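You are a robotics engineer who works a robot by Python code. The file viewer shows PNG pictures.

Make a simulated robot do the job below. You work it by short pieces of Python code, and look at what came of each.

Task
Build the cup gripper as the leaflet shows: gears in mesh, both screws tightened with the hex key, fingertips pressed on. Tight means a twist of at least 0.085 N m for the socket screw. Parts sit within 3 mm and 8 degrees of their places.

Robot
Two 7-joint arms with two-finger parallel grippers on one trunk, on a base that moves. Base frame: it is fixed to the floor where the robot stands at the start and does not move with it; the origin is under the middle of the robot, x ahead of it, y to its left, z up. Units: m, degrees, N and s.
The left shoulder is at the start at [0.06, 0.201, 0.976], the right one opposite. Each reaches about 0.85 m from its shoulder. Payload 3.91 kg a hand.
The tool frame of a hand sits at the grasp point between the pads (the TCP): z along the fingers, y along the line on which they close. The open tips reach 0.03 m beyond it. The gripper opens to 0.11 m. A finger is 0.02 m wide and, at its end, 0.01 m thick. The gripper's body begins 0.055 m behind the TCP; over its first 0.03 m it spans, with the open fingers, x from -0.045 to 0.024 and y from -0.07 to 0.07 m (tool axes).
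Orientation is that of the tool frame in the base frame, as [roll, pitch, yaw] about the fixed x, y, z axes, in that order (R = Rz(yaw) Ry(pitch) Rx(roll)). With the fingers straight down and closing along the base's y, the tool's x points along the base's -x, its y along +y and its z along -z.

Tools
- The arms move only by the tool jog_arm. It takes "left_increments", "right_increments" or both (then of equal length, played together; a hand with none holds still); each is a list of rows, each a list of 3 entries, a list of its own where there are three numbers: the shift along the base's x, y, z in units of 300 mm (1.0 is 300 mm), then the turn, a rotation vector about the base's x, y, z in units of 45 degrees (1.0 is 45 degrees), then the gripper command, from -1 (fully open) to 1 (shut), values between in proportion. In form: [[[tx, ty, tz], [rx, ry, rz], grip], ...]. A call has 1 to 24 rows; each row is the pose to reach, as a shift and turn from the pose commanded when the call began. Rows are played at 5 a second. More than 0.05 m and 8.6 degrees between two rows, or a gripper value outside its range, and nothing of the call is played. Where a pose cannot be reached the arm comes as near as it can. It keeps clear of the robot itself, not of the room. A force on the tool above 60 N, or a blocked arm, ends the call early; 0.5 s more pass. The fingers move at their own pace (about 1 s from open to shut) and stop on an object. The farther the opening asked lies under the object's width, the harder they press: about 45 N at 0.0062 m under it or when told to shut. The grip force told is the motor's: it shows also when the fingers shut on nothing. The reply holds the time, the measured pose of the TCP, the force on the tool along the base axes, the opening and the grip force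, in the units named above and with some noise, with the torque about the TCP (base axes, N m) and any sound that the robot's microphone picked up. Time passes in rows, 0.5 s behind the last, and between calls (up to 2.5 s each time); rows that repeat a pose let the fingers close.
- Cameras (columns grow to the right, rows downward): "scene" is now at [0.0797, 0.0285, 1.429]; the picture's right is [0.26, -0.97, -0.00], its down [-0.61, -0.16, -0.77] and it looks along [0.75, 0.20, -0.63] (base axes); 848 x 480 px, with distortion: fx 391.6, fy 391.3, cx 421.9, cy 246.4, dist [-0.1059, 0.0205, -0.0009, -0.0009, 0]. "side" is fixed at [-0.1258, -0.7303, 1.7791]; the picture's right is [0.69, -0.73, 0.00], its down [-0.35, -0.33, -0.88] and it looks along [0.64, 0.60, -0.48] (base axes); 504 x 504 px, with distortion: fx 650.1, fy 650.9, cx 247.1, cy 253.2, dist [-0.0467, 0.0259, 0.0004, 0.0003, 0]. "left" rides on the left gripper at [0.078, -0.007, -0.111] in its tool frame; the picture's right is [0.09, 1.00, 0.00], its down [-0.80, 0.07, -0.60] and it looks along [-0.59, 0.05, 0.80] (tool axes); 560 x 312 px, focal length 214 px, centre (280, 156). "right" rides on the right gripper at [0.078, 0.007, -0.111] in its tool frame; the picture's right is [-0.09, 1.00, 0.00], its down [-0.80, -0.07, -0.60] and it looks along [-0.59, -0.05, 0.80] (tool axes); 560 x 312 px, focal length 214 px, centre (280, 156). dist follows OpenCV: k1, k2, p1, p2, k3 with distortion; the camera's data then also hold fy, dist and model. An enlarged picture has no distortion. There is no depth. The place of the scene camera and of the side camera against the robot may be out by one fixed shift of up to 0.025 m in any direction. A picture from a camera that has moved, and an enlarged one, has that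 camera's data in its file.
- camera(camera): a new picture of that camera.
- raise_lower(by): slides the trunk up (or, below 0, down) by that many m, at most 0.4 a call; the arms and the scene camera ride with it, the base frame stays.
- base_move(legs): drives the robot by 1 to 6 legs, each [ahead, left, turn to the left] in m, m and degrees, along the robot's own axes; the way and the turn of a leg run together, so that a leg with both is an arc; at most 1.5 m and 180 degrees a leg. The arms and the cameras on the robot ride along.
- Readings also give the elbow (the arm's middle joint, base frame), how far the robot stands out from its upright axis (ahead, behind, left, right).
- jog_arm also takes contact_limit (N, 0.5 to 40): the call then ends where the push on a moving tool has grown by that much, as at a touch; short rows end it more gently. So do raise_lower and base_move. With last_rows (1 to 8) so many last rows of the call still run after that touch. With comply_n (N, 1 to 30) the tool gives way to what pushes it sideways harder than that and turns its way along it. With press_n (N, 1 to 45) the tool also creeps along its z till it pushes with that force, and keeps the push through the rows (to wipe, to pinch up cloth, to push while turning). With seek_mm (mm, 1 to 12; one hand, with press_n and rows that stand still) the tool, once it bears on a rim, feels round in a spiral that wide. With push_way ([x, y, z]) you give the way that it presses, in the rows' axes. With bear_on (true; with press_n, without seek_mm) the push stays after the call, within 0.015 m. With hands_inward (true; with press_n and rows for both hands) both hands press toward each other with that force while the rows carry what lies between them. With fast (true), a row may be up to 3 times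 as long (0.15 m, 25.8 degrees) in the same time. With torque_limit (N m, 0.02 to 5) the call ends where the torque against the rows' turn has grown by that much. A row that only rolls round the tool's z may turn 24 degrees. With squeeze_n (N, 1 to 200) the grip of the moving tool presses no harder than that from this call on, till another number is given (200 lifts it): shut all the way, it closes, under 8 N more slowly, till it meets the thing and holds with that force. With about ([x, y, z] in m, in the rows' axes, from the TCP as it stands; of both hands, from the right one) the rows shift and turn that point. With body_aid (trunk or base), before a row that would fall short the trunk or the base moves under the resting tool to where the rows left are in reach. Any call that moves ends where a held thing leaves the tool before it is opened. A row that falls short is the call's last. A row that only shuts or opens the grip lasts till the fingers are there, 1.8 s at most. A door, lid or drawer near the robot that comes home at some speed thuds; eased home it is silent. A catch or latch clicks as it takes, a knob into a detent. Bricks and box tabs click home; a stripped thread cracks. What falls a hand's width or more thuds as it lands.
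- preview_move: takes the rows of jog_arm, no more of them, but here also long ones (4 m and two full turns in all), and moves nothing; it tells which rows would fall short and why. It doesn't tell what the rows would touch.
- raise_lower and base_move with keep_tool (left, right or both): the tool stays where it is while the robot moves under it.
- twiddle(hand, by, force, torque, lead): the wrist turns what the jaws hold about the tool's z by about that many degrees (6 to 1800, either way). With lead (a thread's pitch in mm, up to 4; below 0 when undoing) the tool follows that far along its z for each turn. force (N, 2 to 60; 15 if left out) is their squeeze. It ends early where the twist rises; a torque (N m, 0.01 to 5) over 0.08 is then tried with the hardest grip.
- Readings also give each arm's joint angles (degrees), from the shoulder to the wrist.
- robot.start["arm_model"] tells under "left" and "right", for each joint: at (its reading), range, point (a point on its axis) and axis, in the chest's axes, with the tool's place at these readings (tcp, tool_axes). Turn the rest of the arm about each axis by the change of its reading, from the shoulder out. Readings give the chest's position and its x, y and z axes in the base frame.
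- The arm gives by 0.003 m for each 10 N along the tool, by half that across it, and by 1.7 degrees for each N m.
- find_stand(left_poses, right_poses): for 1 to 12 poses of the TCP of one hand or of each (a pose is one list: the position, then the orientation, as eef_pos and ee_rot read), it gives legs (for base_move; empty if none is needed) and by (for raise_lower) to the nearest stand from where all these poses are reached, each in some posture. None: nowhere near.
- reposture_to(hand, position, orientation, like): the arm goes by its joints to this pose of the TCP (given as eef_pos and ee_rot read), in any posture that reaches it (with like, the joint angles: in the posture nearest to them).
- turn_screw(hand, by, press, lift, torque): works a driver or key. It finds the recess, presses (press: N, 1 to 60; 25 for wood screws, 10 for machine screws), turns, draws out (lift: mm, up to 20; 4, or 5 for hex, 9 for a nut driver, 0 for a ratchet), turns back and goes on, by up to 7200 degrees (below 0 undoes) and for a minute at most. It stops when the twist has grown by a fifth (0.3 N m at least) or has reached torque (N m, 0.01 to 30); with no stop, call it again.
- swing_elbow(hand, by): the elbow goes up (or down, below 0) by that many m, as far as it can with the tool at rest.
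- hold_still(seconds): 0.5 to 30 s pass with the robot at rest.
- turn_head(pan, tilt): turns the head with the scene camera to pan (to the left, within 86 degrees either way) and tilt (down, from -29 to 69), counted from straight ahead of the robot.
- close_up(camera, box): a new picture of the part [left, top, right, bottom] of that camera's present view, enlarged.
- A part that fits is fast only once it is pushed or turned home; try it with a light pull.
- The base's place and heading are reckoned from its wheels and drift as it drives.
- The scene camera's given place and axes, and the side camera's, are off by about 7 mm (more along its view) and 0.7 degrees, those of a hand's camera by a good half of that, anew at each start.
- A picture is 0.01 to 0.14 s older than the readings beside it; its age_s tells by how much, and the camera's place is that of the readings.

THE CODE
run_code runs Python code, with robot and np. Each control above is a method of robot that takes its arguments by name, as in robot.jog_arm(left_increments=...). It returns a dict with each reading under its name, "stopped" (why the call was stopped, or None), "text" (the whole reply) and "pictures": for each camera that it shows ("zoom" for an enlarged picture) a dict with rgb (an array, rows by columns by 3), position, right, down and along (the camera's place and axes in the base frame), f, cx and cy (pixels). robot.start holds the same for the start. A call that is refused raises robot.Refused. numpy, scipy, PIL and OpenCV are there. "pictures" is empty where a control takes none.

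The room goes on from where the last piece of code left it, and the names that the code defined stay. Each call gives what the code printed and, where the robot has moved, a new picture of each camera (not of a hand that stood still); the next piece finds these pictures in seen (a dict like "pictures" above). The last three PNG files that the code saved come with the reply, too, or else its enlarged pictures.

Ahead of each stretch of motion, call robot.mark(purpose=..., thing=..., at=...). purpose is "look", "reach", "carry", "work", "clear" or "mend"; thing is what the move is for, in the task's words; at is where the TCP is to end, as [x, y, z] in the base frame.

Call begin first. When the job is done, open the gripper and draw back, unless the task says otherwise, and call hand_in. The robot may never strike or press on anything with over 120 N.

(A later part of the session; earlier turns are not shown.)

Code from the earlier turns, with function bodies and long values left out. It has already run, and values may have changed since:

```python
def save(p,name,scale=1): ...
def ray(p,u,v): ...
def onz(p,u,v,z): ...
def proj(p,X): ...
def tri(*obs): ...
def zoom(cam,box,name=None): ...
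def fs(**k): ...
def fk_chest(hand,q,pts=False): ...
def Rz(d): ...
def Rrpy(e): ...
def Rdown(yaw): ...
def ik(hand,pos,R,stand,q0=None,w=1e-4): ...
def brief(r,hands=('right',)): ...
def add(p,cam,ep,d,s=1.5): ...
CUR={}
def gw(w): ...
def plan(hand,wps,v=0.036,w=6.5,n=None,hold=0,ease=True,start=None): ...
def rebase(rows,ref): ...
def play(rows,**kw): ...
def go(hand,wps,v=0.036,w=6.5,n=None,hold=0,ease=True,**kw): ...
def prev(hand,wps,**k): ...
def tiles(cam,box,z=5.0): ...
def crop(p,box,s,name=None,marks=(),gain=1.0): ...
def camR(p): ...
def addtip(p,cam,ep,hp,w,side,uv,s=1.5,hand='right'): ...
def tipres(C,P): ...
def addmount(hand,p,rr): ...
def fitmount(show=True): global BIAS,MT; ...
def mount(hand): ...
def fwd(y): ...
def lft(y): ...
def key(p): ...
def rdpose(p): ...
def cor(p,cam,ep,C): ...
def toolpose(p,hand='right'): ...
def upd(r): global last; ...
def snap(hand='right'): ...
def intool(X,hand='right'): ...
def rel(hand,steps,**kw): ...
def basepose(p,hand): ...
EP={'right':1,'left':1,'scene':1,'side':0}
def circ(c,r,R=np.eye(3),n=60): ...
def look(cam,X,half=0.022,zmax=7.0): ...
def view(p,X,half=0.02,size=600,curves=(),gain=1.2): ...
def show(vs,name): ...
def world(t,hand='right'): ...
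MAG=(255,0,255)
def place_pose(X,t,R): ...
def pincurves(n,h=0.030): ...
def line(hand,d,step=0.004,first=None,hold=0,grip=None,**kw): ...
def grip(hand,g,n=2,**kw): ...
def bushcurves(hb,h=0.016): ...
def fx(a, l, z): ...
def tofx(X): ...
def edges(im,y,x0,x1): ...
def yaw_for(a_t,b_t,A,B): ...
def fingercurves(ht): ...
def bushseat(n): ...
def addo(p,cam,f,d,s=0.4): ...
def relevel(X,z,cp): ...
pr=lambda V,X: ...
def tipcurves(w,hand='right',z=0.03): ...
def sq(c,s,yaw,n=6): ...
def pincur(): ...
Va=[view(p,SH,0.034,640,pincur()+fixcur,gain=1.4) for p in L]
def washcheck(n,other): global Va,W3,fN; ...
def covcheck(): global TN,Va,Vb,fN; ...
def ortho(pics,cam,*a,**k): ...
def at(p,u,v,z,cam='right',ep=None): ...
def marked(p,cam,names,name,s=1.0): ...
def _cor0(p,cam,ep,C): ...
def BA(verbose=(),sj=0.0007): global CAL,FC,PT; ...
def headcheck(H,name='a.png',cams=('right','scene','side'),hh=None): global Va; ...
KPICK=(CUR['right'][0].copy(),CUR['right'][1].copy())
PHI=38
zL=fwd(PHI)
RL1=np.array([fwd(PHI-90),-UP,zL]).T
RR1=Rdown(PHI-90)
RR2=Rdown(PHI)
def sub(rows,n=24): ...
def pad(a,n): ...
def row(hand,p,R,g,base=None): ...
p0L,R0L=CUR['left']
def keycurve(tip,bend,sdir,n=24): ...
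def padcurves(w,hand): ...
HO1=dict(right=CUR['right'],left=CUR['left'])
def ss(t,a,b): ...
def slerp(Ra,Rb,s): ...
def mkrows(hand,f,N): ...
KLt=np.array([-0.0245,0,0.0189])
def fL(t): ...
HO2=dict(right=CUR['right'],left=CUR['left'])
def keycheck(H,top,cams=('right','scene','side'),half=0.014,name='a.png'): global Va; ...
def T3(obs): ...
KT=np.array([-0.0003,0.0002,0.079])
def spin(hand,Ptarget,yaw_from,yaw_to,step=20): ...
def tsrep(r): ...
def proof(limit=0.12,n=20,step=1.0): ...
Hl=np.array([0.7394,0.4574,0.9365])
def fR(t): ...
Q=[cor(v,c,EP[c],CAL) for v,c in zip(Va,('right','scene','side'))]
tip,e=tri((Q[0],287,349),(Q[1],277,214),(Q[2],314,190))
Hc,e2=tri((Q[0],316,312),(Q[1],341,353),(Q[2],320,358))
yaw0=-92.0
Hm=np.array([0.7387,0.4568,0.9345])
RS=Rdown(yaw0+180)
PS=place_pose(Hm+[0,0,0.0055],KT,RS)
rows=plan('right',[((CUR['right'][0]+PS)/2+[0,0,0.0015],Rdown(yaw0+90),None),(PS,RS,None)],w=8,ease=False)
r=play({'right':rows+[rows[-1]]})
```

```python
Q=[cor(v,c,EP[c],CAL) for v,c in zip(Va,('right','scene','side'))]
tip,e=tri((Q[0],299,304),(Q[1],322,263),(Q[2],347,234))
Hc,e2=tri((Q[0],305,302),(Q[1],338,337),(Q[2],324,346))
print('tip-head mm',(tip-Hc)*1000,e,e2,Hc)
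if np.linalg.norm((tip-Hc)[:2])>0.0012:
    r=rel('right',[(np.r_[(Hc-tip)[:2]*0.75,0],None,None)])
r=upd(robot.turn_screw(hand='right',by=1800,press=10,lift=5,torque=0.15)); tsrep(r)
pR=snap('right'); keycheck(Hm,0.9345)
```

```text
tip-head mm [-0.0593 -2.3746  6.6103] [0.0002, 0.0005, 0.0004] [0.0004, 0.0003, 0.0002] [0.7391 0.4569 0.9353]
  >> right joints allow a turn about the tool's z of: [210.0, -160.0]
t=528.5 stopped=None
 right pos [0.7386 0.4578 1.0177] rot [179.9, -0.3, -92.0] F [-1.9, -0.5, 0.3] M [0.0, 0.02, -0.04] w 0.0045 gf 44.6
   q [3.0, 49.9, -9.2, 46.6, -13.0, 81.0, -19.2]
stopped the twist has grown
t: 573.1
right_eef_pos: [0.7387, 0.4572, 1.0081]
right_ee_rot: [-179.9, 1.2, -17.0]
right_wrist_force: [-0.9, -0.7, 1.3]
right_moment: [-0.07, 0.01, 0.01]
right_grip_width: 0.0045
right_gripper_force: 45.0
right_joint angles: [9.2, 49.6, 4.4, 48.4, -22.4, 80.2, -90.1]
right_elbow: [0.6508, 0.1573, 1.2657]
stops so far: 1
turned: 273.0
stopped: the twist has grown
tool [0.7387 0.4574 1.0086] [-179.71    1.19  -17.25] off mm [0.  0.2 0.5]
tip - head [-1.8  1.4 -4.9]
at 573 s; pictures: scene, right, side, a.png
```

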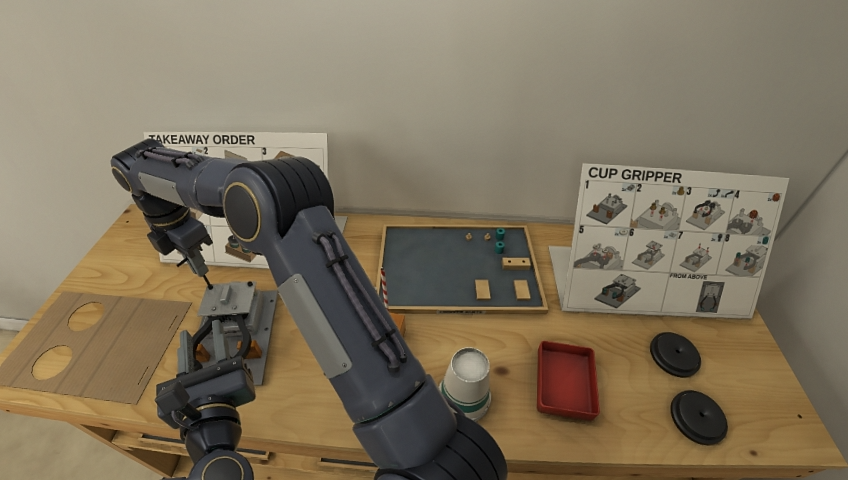

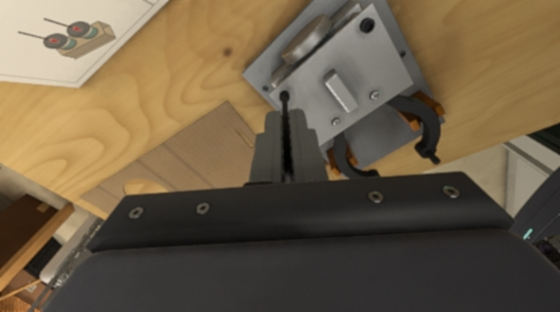

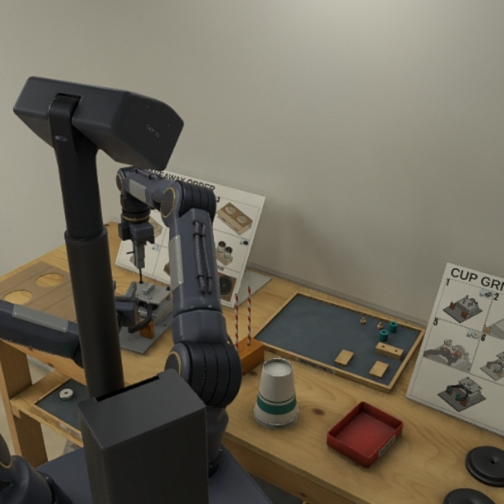

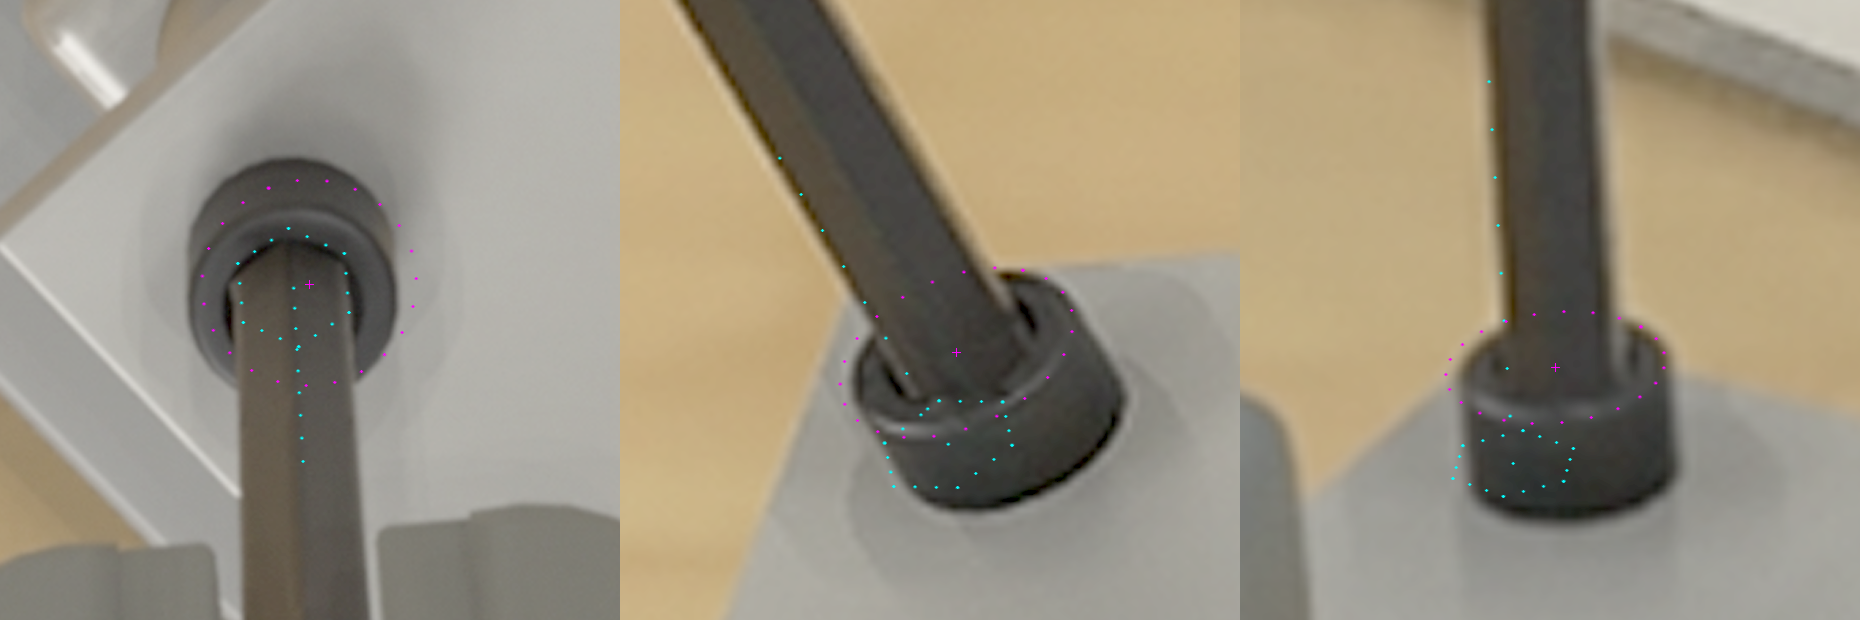

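```python
r=proof(); print(r['text'].split('stops so far')[1])
```

```text
>> right joints allow a turn about the tool's z of: [280.0, -90.0] | stopped in row 5 (right hand): the torque grew by the amount asked; the commanded pose is now the measured one
t=574.5 stopped=stopped in row 5 (right hand): the torque grew by the amount asked; the commanded pose is now the measured one
 right pos [0.7384 0.4577 1.0081] rot [-180.0, 1.0, -20.0] F [0.1, -1.1, 0.9] M [-0.09, 0.01, 0.04] w 0.0045 gf 45.2
   q [8.8, 49.8, 3.7, 48.1, -22.2, 80.4, -87.2]
turned 3.0
: 1
stopped in row 5 (right hand): the torque grew by the amount asked; the commanded pose is now the measured one
at 574 s; pictures: scene, right, side
```

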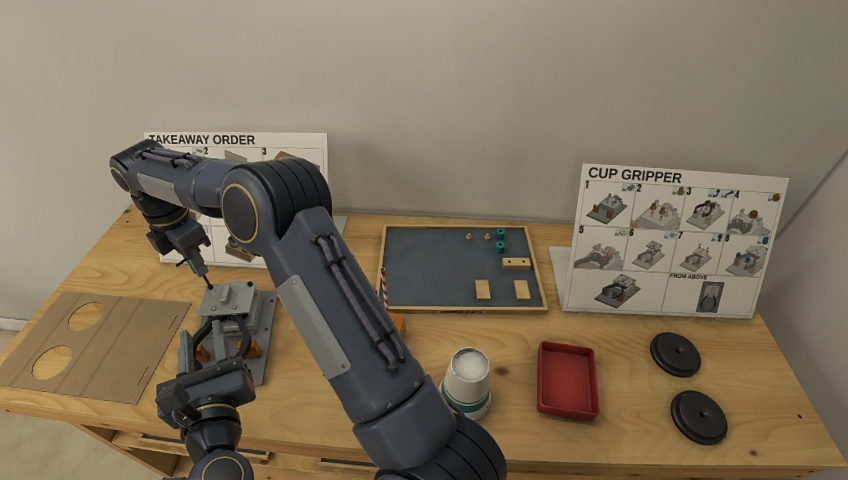

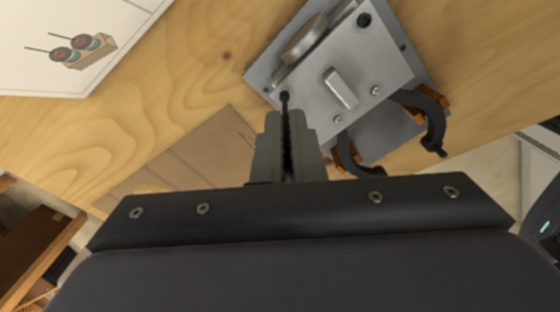

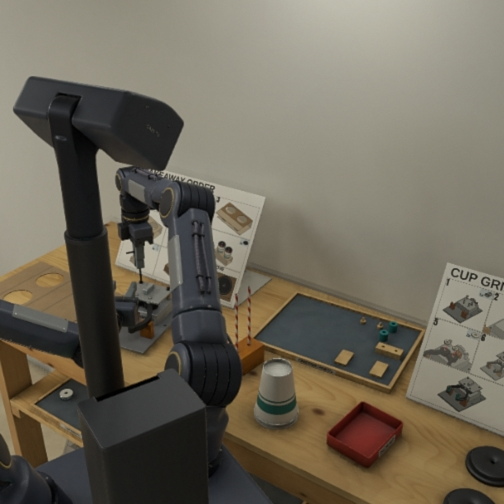

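```python
pR=snap('right'); pL=snap('left')
p0,R0=CUR['right']
# put the tip where the left hand had it before
PH=place_pose(world(KLt+[-0.002,0,0],'left'),KT,RR2); print(PH,HO2['right'][0])
pre=PH+0.04*fwd(PHI)
robot.mark(purpose='carry',thing='hex key',at=PH.tolist())
zup=-R0[:,2]
def fR(t):
    s=ss(t,3,24)
    # curve through the pre-pose
    a=p0[:2]; b=pre[:2]+0.03*fwd(PHI)[:2]; c=PH[:2]
    xy=(1-s)**2*a+2*s*(1-s)*b+s*s*c
    z=p0[2]+(PH[2]-p0[2])*ss(t,0,14)
    return np.r_[xy,z],slerp(R0,RR2,ss(t,2.6,22)),1.0
rR=mkrows('right',fR,24)
for t in (2,3,4,5,6,8,12,16,20,22,24):
    p,R,_=fR(t); print(t,(p+R@KT).round(4),intool(p+R@KT,'left').round(3))
print(robot.preview_move(right_increments=rR)['text'])
```

```text
tool [0.7388 0.4573 1.0075] [-179.94    0.89  -20.18] off mm [ 0.4 -0.4 -0.6]
tool [0.5755 0.3075 1.0416] [171.89 -89.91  46.1 ] off mm [ 0.1 -2.2  0. ]
[0.5903 0.3187 1.0941] [0.5896 0.3206 1.0941]
right max step 0.0175 8.37
2 [0.7373 0.4578 0.9332] [-0.108 -0.019  0.22 ]
3 [0.7373 0.4578 0.9391] [-0.102 -0.019  0.22 ]
4 [0.7362 0.4566 0.9471] [-0.094 -0.019  0.219]
5 [0.7328 0.4532 0.9553] [-0.086 -0.018  0.214]
6 [0.7273 0.4476 0.9635] [-0.078 -0.017  0.206]
8 [0.7102 0.4304 0.98  ] [-0.061 -0.014  0.182]
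12 [0.6688 0.3895 1.0104] [-0.031 -0.007  0.124]
16 [0.6322 0.355  1.0151] [-0.026 -0.003  0.074]
20 [0.6014 0.328  1.0151] [-0.026 -0.     0.033]
22 [0.5931 0.3212 1.0151] [-0.026 -0.     0.022]
24 [0.5904 0.3191 1.0151] [-0.026 -0.     0.019]
every row is in reach
at 574 s; pictures: scene, side
```

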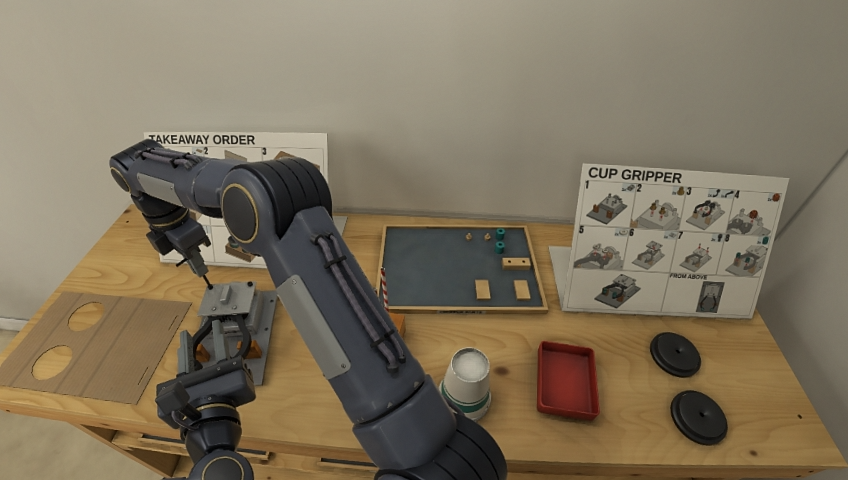

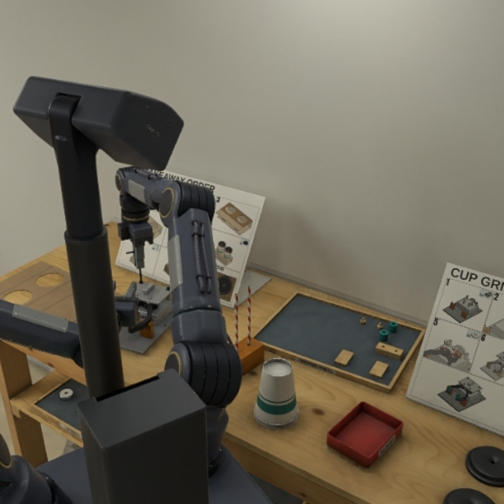

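```python
PH=(PH+HO2['right'][0])/2; pre=PH+0.04*fwd(PHI)
rR=mkrows('right',fR,24)
r=play({'right':rR}); brief(r)
pR=snap('right'); pL=snap('left')
KB=KT-[0,0,0.094]
KC=keycurve(world(KT),world(KB),-CUR['right'][1][:,0])
print('in left tool: tip',intool(world(KT),'left'))
c=world([0,0,0.045])
zl=look('left',c,0.04); zr=look('right',c,0.04); zs=look('side',c,0.05)
show([view(zl,c,0.04,660,[(KC,MAG)]+padcurves(0.036,'left'),gain=1.8),view(zr,c,0.04,660,[(KC,MAG)]+padcurves(0.036,'left'),gain=1.5),view(zs,c,0.05,660,[(KC,MAG)],gain=1.5)],'a.png')
```

```text
right max step 0.0174 8.37
  >> right joints allow a turn about the tool's z of: [180.0, -230.0]
t=579.6 stopped=None
 right pos [0.5884 0.3193 1.0959] rot [-179.7, -0.2, -141.7] F [0.2, -0.6, -0.5] M [-0.01, 0.0, -0.01] w 0.0045 gf 44.6
   q [-22.2, 18.7, -16.5, 91.4, -15.4, 73.8, 48.7]
tool [0.5888 0.3185 1.0959] [-179.64   -0.2  -141.68] off mm [ 0.4 -0.8  0. ]
tool [0.5752 0.3076 1.0416] [162.54 -89.92  55.45] off mm [ 0.1 -2.2 -0. ]
in left tool: tip [-0.0246  0.0001  0.0174]
at 580 s; pictures: scene, right, left, side, a.png
```

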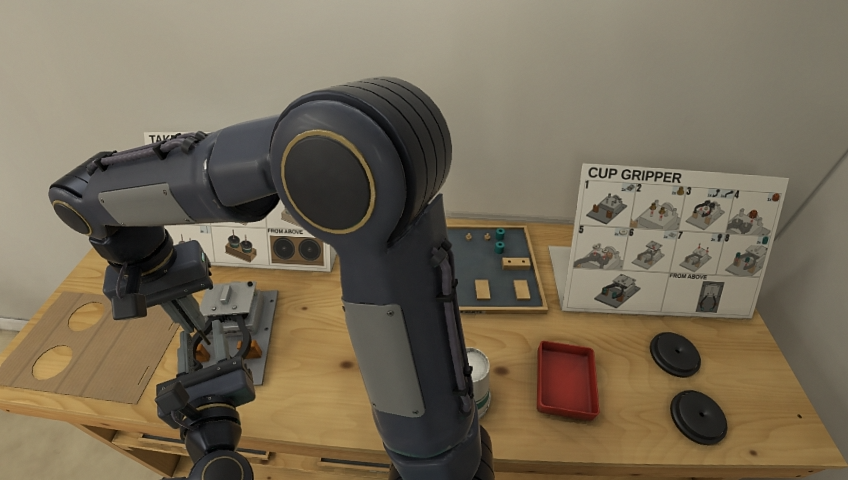

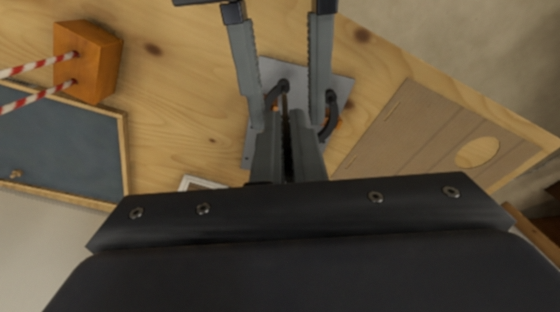

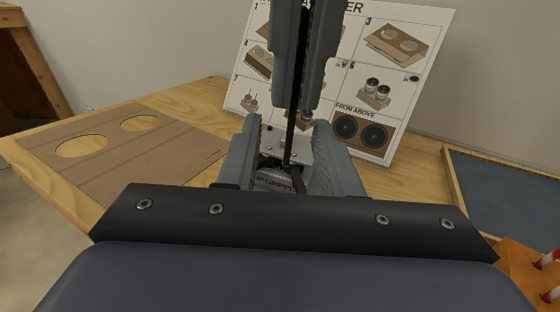

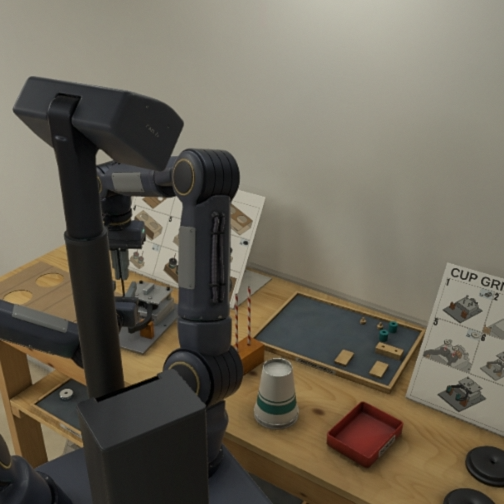

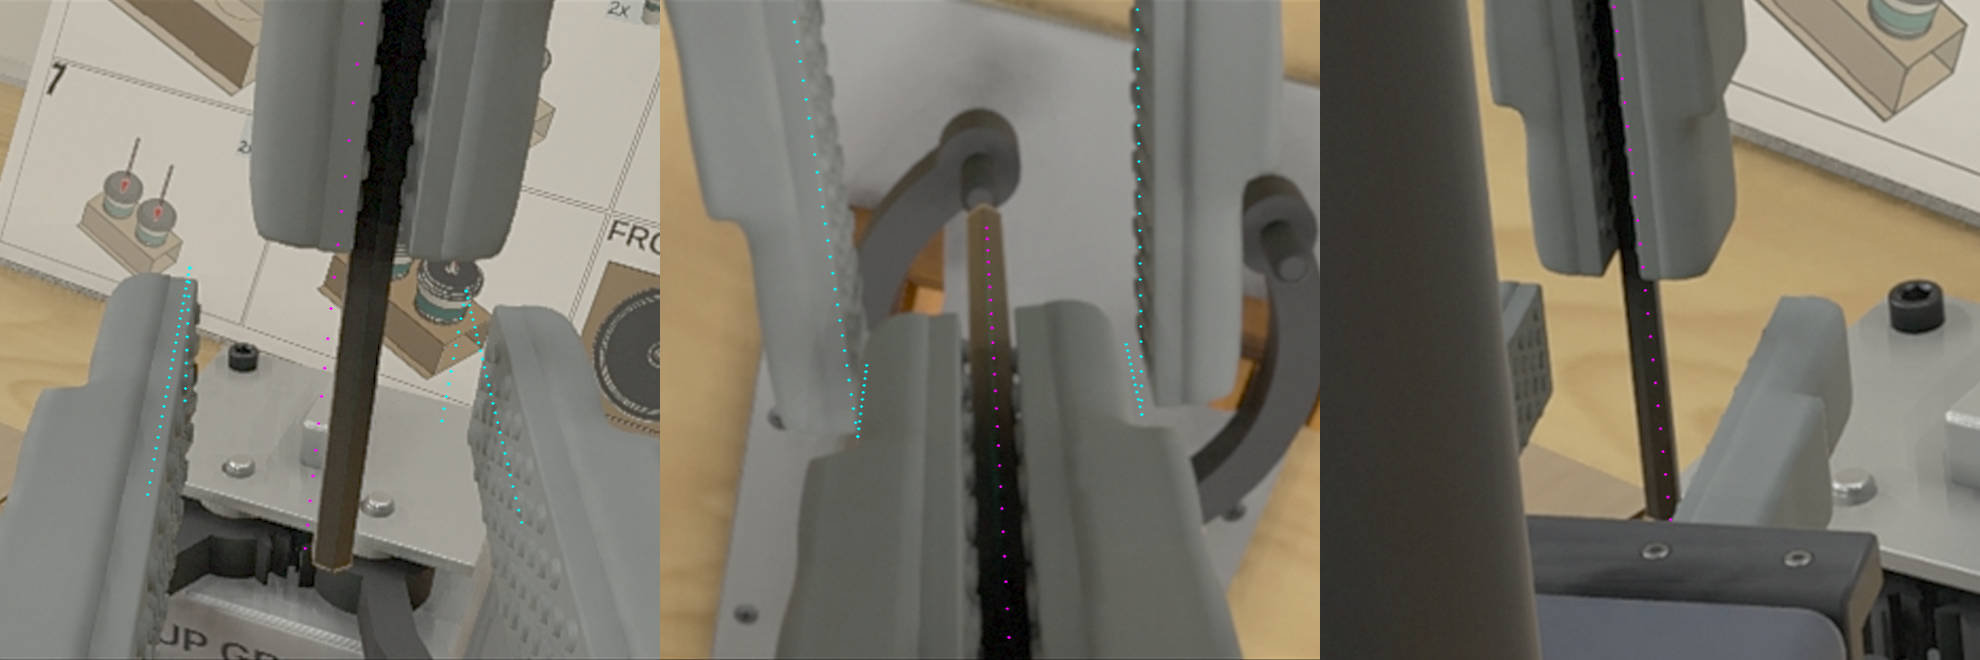

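```python
d=CUR['left'][1]@np.array([0,0.0012,0])
robot.mark(purpose='reach',thing='hex key',at=(CUR['left'][0]+d).tolist())
r=rel('left',[(d,None,gw(0.02)),(d,None,1),(d,None,1),(d,None,1)]); brief(r,('right',))
pR=snap('right'); pL=snap('left')
print('in left tool: tip',intool(world(KT),'left'),'bend',intool(world(KB),'left'))
```

```text
>> left joints allow a turn about the tool's z of: [300.0, -110.0]
t=580.9 stopped=None
 left pos [0.5752 0.3089 1.0424] rot [170.1, -89.8, 48.0] F [-0.1, -0.6, 0.6] M [-0.01, -0.02, -0.01] w 0.0038 gf 44.9
   q [-11.2, 72.7, 46.1, 113.8, 3.1, -75.6, 119.2]
t=580.9 stopped=None
 right pos [0.5884 0.3194 1.0958] rot [-179.8, -0.2, -141.7] F [0.8, -1.1, -1.0] M [0.06, -0.01, 0.03] w 0.0045 gf 45.4
   q [-22.2, 18.6, -16.5, 91.4, -15.4, 73.8, 48.6]
tool [0.5888 0.3186 1.0958] [-179.71   -0.2  -141.64] off mm [ 0.4 -0.8  0. ]
tool [0.5758 0.3072 1.0425] [172.24 -89.89  45.7 ] off mm [ 0.6 -1.7  0.1]
in left tool: tip [-0.0257 -0.0008  0.0174] bend [ 0.0683 -0.0012  0.0175]
at 581 s; pictures: scene, left, side
```

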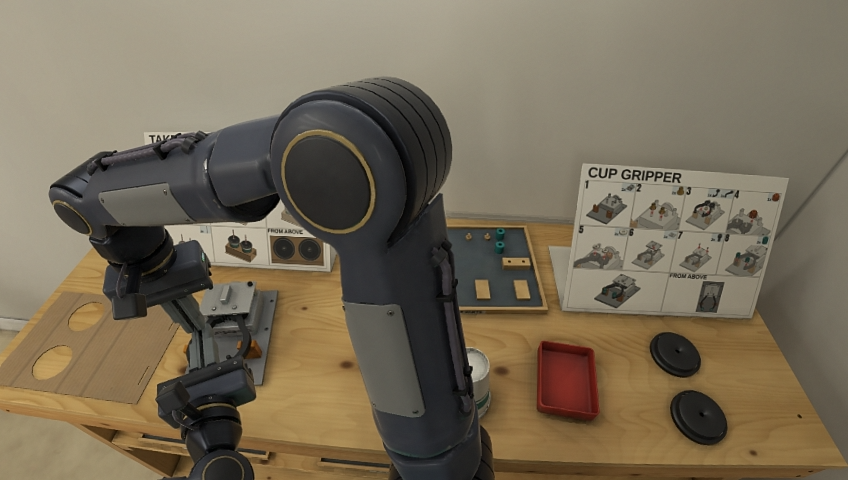

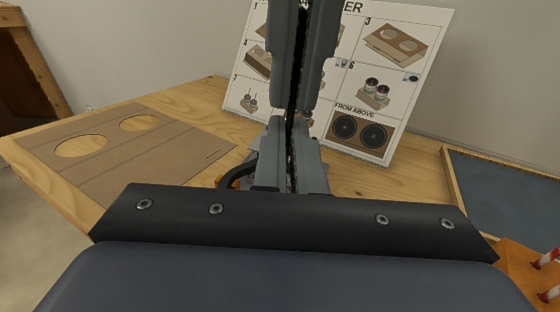

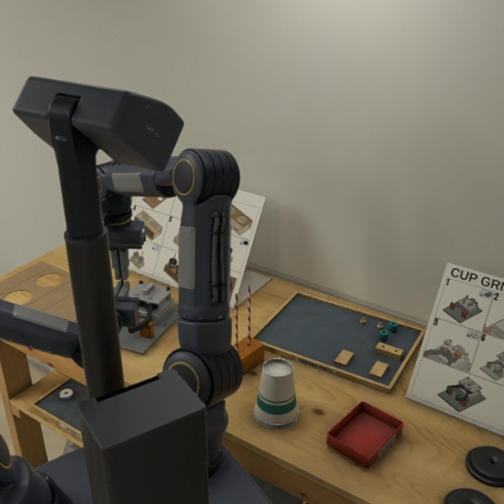

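```python
pl0,Rl0=CUR['left']; pr0,Rr0=CUR['right']
KLt=np.array([-0.0247,0,0.0174]); KLb=np.array([0.0683,0,0.0174])
tipW=pl0+RL1@KLt
PR1b=tipW-RR1@np.array([0.061,0,0.024])+[0,0,-0.0008]; print(PR1b,HO1['right'][0])
def fL(t): return pl0,slerp(Rl0,RL1,ss(t,6,21)),1.0
def fR(t):
    xy=pr0[:2]+(PR1b[:2]-pr0[:2])*ss(t,8,21)
    ztop=pl0[2]+0.116
    z=pr0[2]+(ztop-pr0[2])*ss(t,1.5,8)+(PR1b[2]-ztop)*ss(t,15,24)
    return np.r_[xy,z],slerp(Rr0,RR1,ss(t,7,22)),gw(0.034)
rL=mkrows('left',fL,24); rR=mkrows('right',fR,24)
for t in range(1,25):
    p,R,_=fL(t); K=keycurve(p+R@KLt,p+R@KLb,R[:,2],40)
    p,R,_=fR(t); k=(K-p)@R
    dx=np.maximum(abs(k[:,0])-0.01,0); dz=np.maximum(k[:,2]-0.03,0); ay=abs(k[:,1]); dy=np.maximum(0.017-ay,0)+np.maximum(ay-0.032,0)
    print(t,round(1000*(np.sqrt(dx**2+dy**2+dz**2).min()-0.003),1),end=' | ')
pv=robot.preview_move(left_increments=rL,right_increments=rR)['text']; print(pv)
```

```text
[0.6118 0.2893 1.0657] [0.6121 0.2904 1.0626]
left max step 0.0 8.0
right max step 0.0141 8.03
1 12.9 | 2 12.9 | 3 12.9 | 4 13.0 | 5 13.1 | 6 13.3 | 7 17.3 | 8 18.2 | 9 16.5 | 10 17.8 | 11 21.2 | 12 25.9 | 13 32.5 | 14 40.4 | 15 49.2 | 16 55.5 | 17 56.0 | 18 50.5 | 19 42.5 | 20 32.8 | 21 22.4 | 22 14.8 | 23 14.0 | 24 14.0 | every row is in reach
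at 581 s; pictures: scene, side
```

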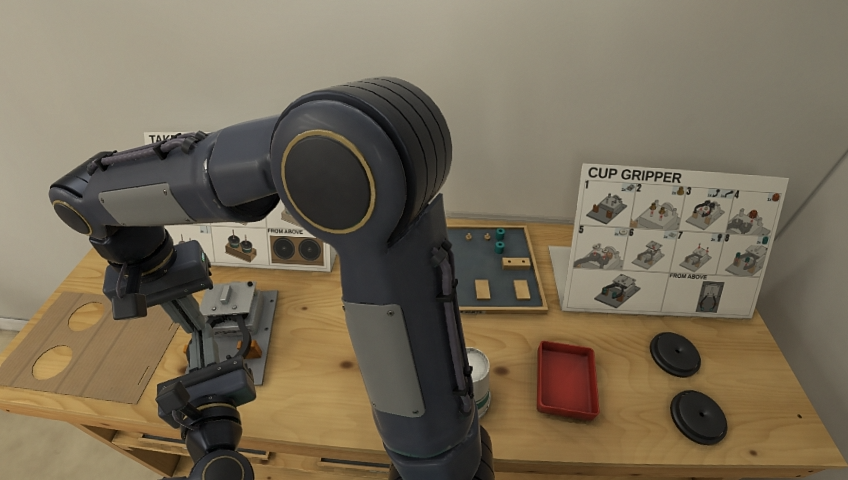

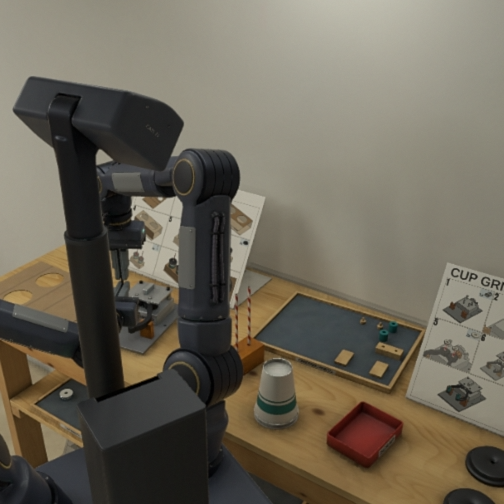

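```python
robot.mark(purpose='reach',thing='hex key',at=PR1b.tolist())
r=play({'right':rR,'left':rL}); brief(r,('right','left'))
pR=snap('right'); pL=snap('left')
kt=world(KLt,'left'); kb=world(KLb,'left'); KC=keycurve(kt,kb,CUR['left'][1][:,2])
print('in right tool: tip',intool(kt),'bend',intool(kb))
c=world([0.01,0,0.024])
zl=look('left',c,0.05); zr=look('right',c,0.05)
show([view(zl,c,0.05,800,[(KC,MAG)]+padcurves(0.035,'right'),gain=1.8),view(zr,c,0.05,800,[(KC,MAG)]+padcurves(0.035,'right'),gain=1.5)],'a.png')
```

```text
>> left joints allow a turn about the tool's z of: [210.0, -200.0] | right joints allow a turn about the tool's z of: [90.0, -320.0]
t=587.0 stopped=None
 right pos [0.6112 0.291  1.0642] rot [179.9, 0.4, 128.2] F [-0.1, -0.7, 0.1] M [0.0, 0.01, -0.01] w 0.0342 gf 0.0
   q [-28.2, 16.8, -29.3, 99.2, -13.5, 66.7, 133.0]
 left pos [0.576  0.3086 1.0408] rot [-90.1, 0.1, -51.9] F [0.5, -1.0, -0.4] M [0.01, 0.0, -0.02] w 0.0038 gf 45.3
   q [-35.4, 59.3, 16.2, 113.7, 10.9, -72.4, 58.2]
tool [0.6108 0.2904 1.0641] [179.91   0.3  128.09] off mm [-0.4 -0.6 -0.1]
tool [0.5758 0.3071 1.0398] [-90.1   0.2 -52. ] off mm [-0.2 -1.5 -1. ]
in right tool: tip [0.0596 0.0001 0.0239] bend [-0.0334 -0.      0.0248]
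at 587 s; pictures: scene, right, left, side, a.png
```

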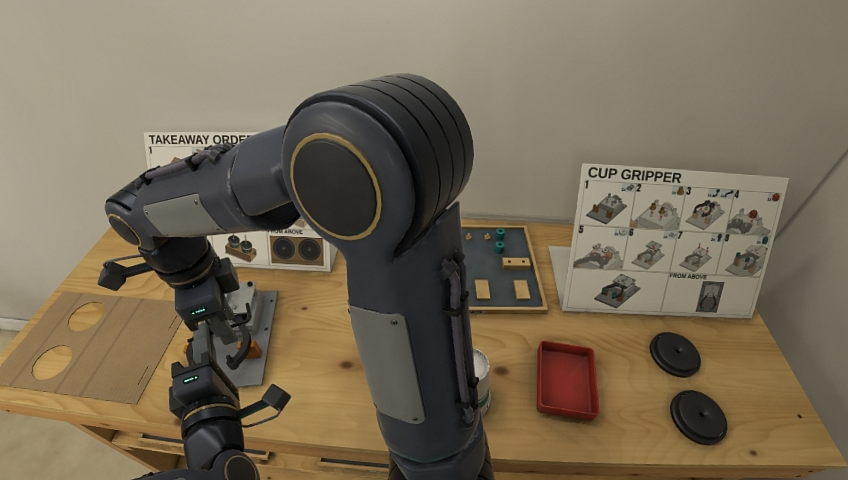

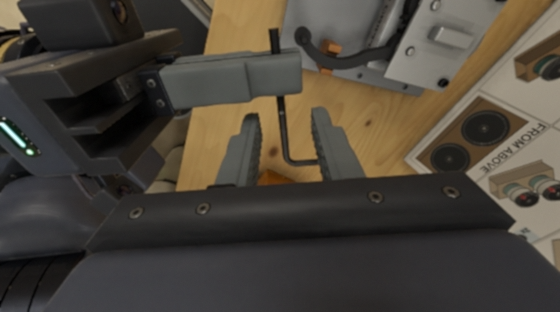

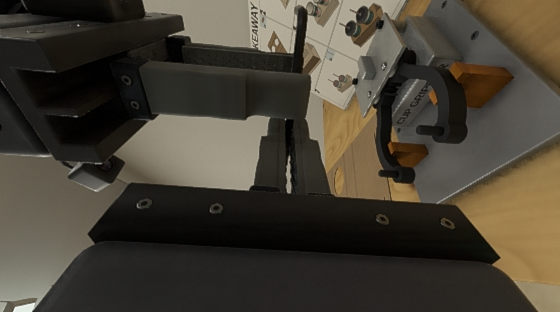

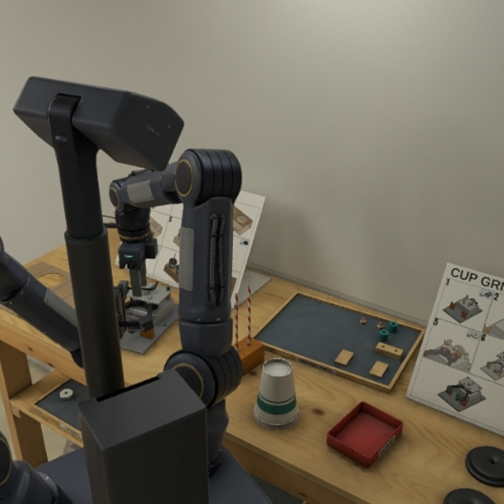

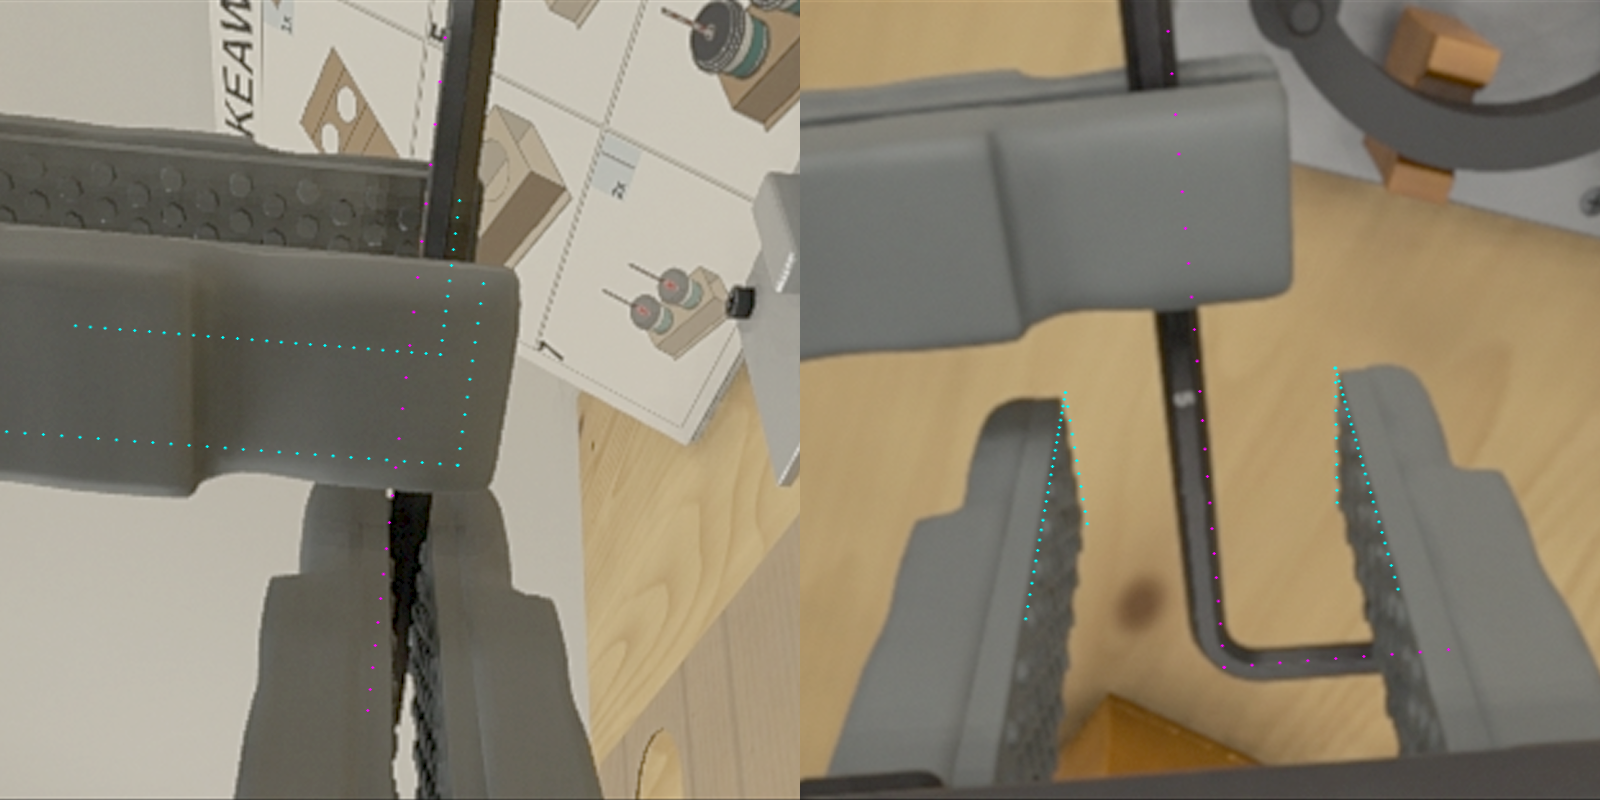

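```python
d=CUR['right'][1]@np.array([0,-0.002,0.0005])
r=rel('right',[(d,None,gw(0.02)),(d,None,1),(d,None,1),(d,None,1)]); brief(r,('left',))
pR=snap('right')
KC=keycurve(world([0.061,0,0.024]),world([-0.032,0,0.024]),CUR['right'][1][:,1])
c=world([0.015,0,0.024])
zl=look('left',c,0.05); zr=look('right',c,0.06)
show([view(zl,c,0.05,800,[(KC,MAG)],gain=1.8),view(zr,c,0.06,800,[(KC,MAG)],gain=1.5)],'a.png')
```

```text
>> right joints allow a turn about the tool's z of: [90.0, -320.0]
t=588.2 stopped=None
 right pos [0.6119 0.2899 1.0646] rot [180.0, 0.4, 128.2] F [0.1, 0.1, 0.2] M [-0.02, -0.02, 0.0] w 0.0044 gf 45.1
   q [-28.4, 16.5, -29.3, 99.5, -13.5, 66.7, 133.2]
t=588.2 stopped=None
 left pos [0.576  0.3084 1.0408] rot [-90.1, 0.1, -52.0] F [-0.3, -0.3, -0.3] M [-0.01, 0.03, -0.01] w 0.0038 gf 45.1
   q [-35.4, 59.3, 16.2, 113.7, 10.9, -72.4, 58.2]
tool [0.6106 0.2891 1.0642] [179.99   0.32 128.01] off mm [-1.3 -0.8 -0.4]
at 588 s; pictures: scene, right, side, a.png
```

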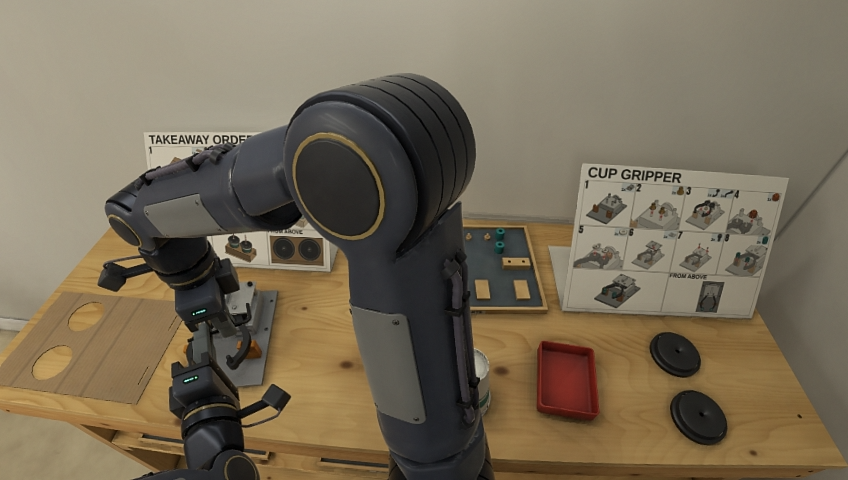

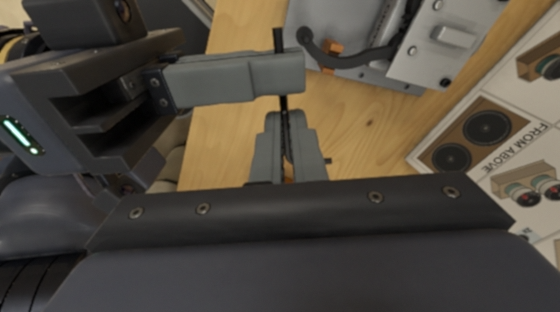

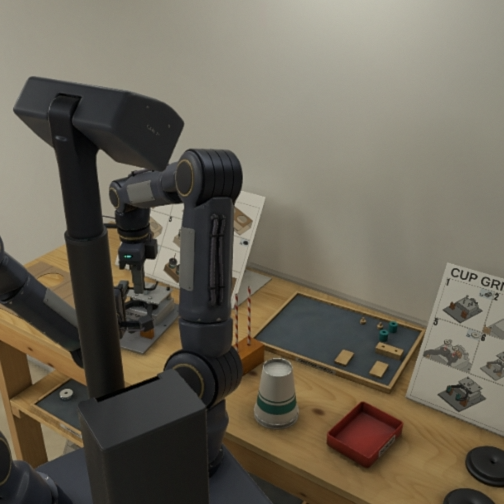

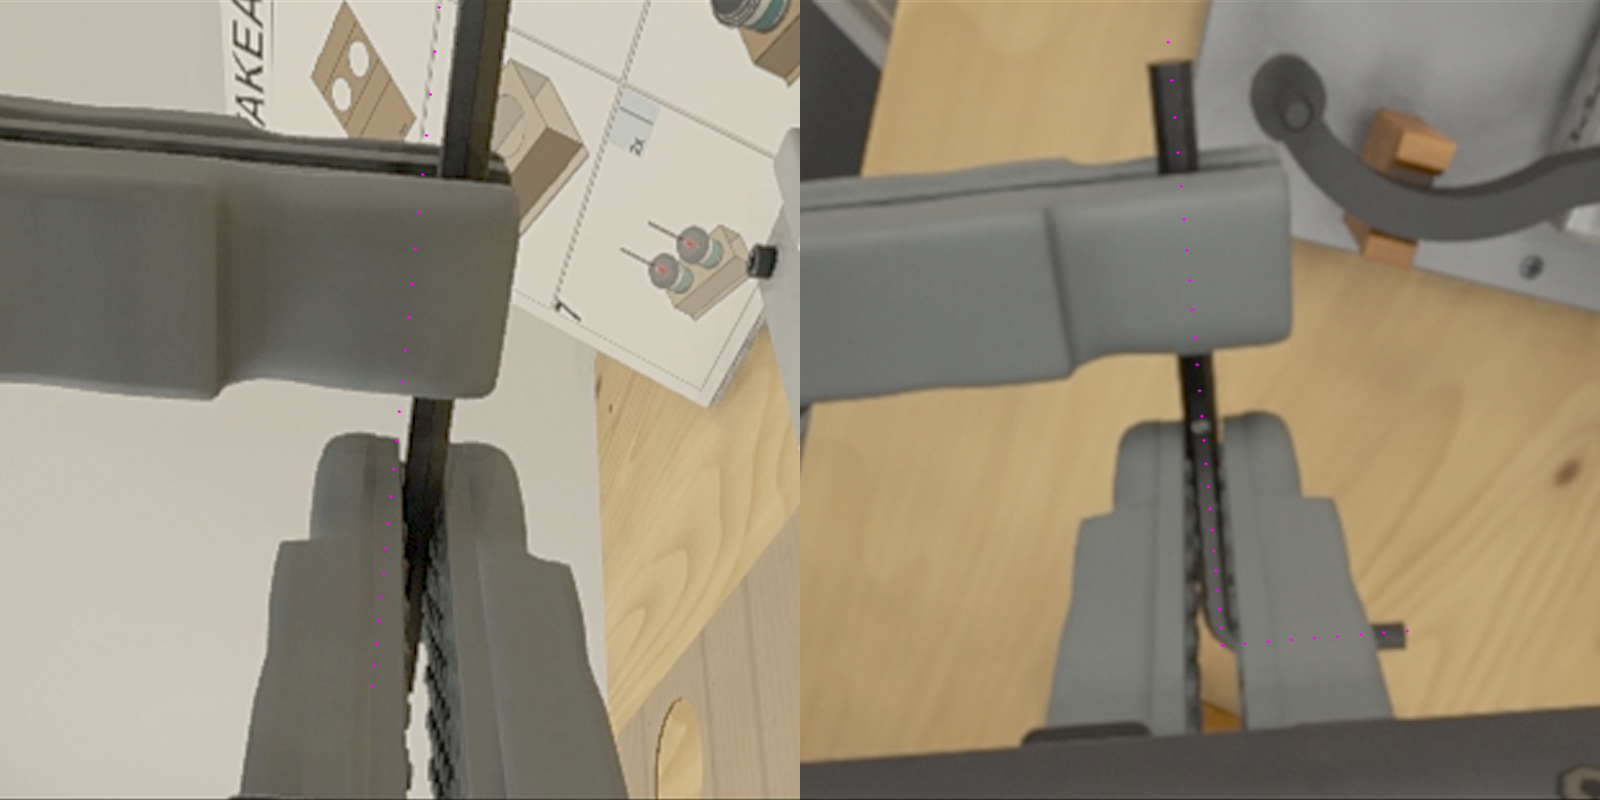

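```python
robot.mark(purpose='clear',thing='hex key',at=CUR['left'][0].tolist())
r=grip('left',gw(0.036),n=2); brief(r,('right',))
pR=snap('right')
c=world([0.015,0,0.024]); zr=look('right',c,0.06); zl=look('left',c,0.05)
show([view(zl,c,0.05,800,[(KC,MAG)],gain=1.8),view(zr,c,0.06,800,[(KC,MAG)],gain=1.5)],'a.png')
print(KPICK)
```

```text
>> left joints allow a turn about the tool's z of: [210.0, -200.0]
t=589.2 stopped=None
 left pos [0.5762 0.3091 1.041 ] rot [-90.2, 0.1, -52.0] F [-0.2, 0.8, 0.0] M [-0.01, -0.03, -0.01] w 0.0357 gf 0.0
   q [-35.4, 59.3, 16.2, 113.6, 10.9, -72.1, 58.2]
t=589.2 stopped=None
 right pos [0.6119 0.2899 1.0645] rot [180.0, 0.4, 128.2] F [0.0, -0.5, -1.3] M [0.0, -0.01, -0.01] w 0.0044 gf 45.3
   q [-28.4, 16.5, -29.3, 99.5, -13.5, 66.7, 133.2]
tool [0.6106 0.2891 1.0642] [180.     0.33 128.01] off mm [-1.3 -0.8 -0.3]
(array([ 0.9028, -0.1249,  0.9035]), array([[-0.2122,  0.9772, -0.001 ],
       [ 0.9772,  0.2122, -0.0002],
       [ 0.0001, -0.0011, -1.    ]]))
at 589 s; pictures: scene, left, side, a.png
```

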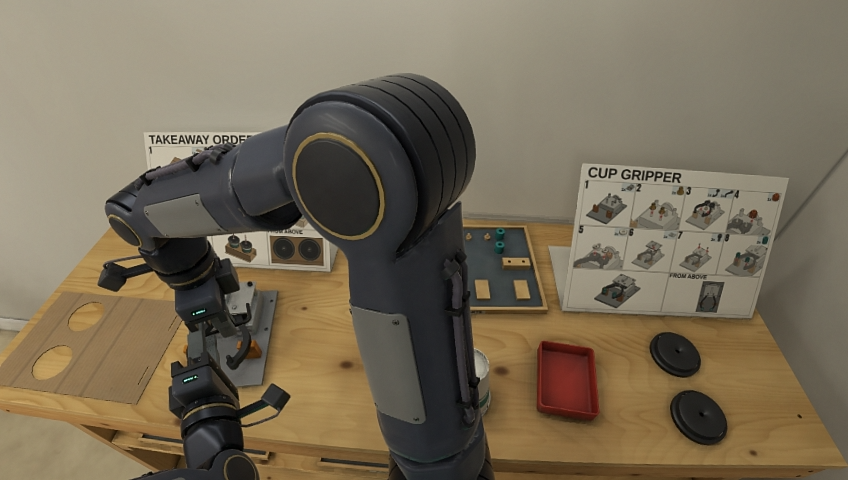

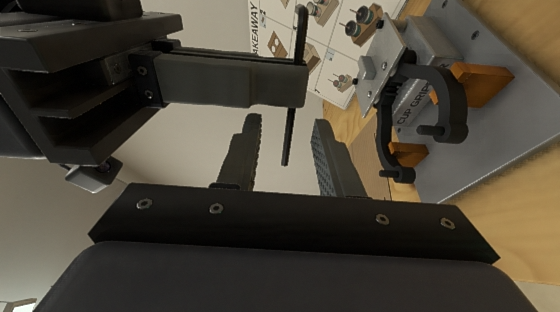

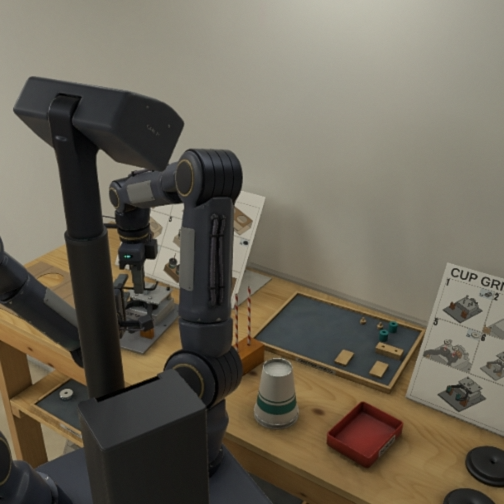

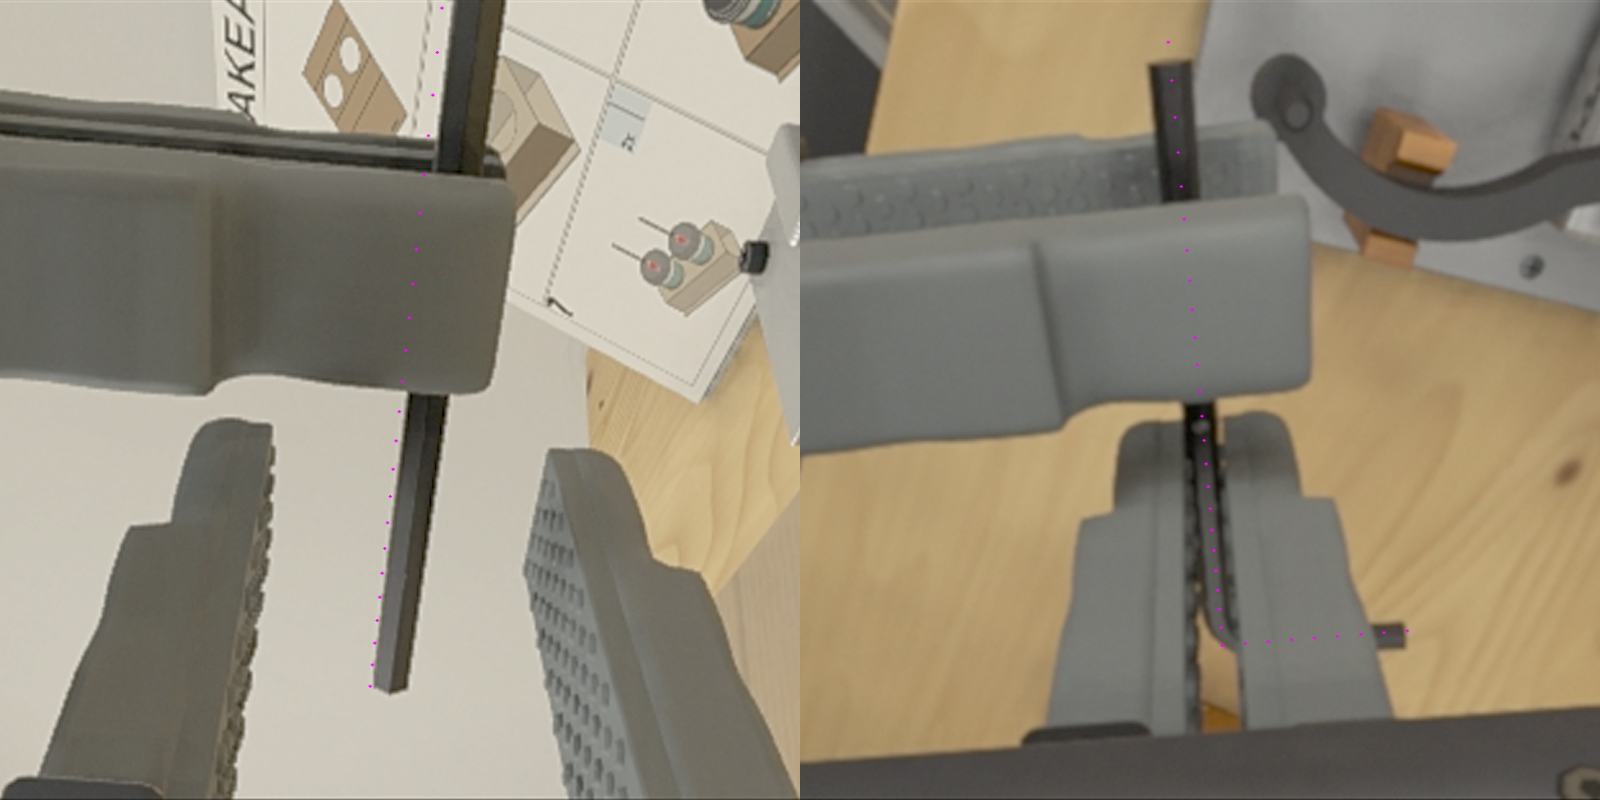

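```python
pl0=CUR['left'][0]; L0=(np.array([0.1856,0.3684,1.3179]),R0L)
wL=[(pl0-0.05*zL,None,None),(L0[0],L0[1],-1.0)]
rL=plan('left',wL)
PK=KPICK[0]+KPICK[1]@[0.0015,0,0]
wR=[([0.71,0.265,1.09],Rdown(-55),None),([0.83,0.16,1.10],Rdown(-63),None),([0.90,-0.02,1.04],Rdown(-72),None),(PK+[0,0,0.045],KPICK[1],None),(PK+[0,0,0.009],KPICK[1],None)]
rR=plan('right',wR,v=0.038); print(len(rL),len(rR))
rR=[[[0,0,0],[0,0,0],1.0]]*2+rR
n=max(len(rL),len(rR))
print(robot.preview_move(left_increments=sub(pad(rL,n)),right_increments=sub(pad(rR,n)))['text'])
```

```text
27 22
left hand would fall short: row 21, 22, 23, 24 (row 21: joint 1 at its end (1 is at the shoulder); short by 0.038 m and 11.0 degrees; another posture of the arm reaches the last pose; with body_aid the robot looks for a place from which the rows are in reach)
at 589 s; pictures: scene, side
```

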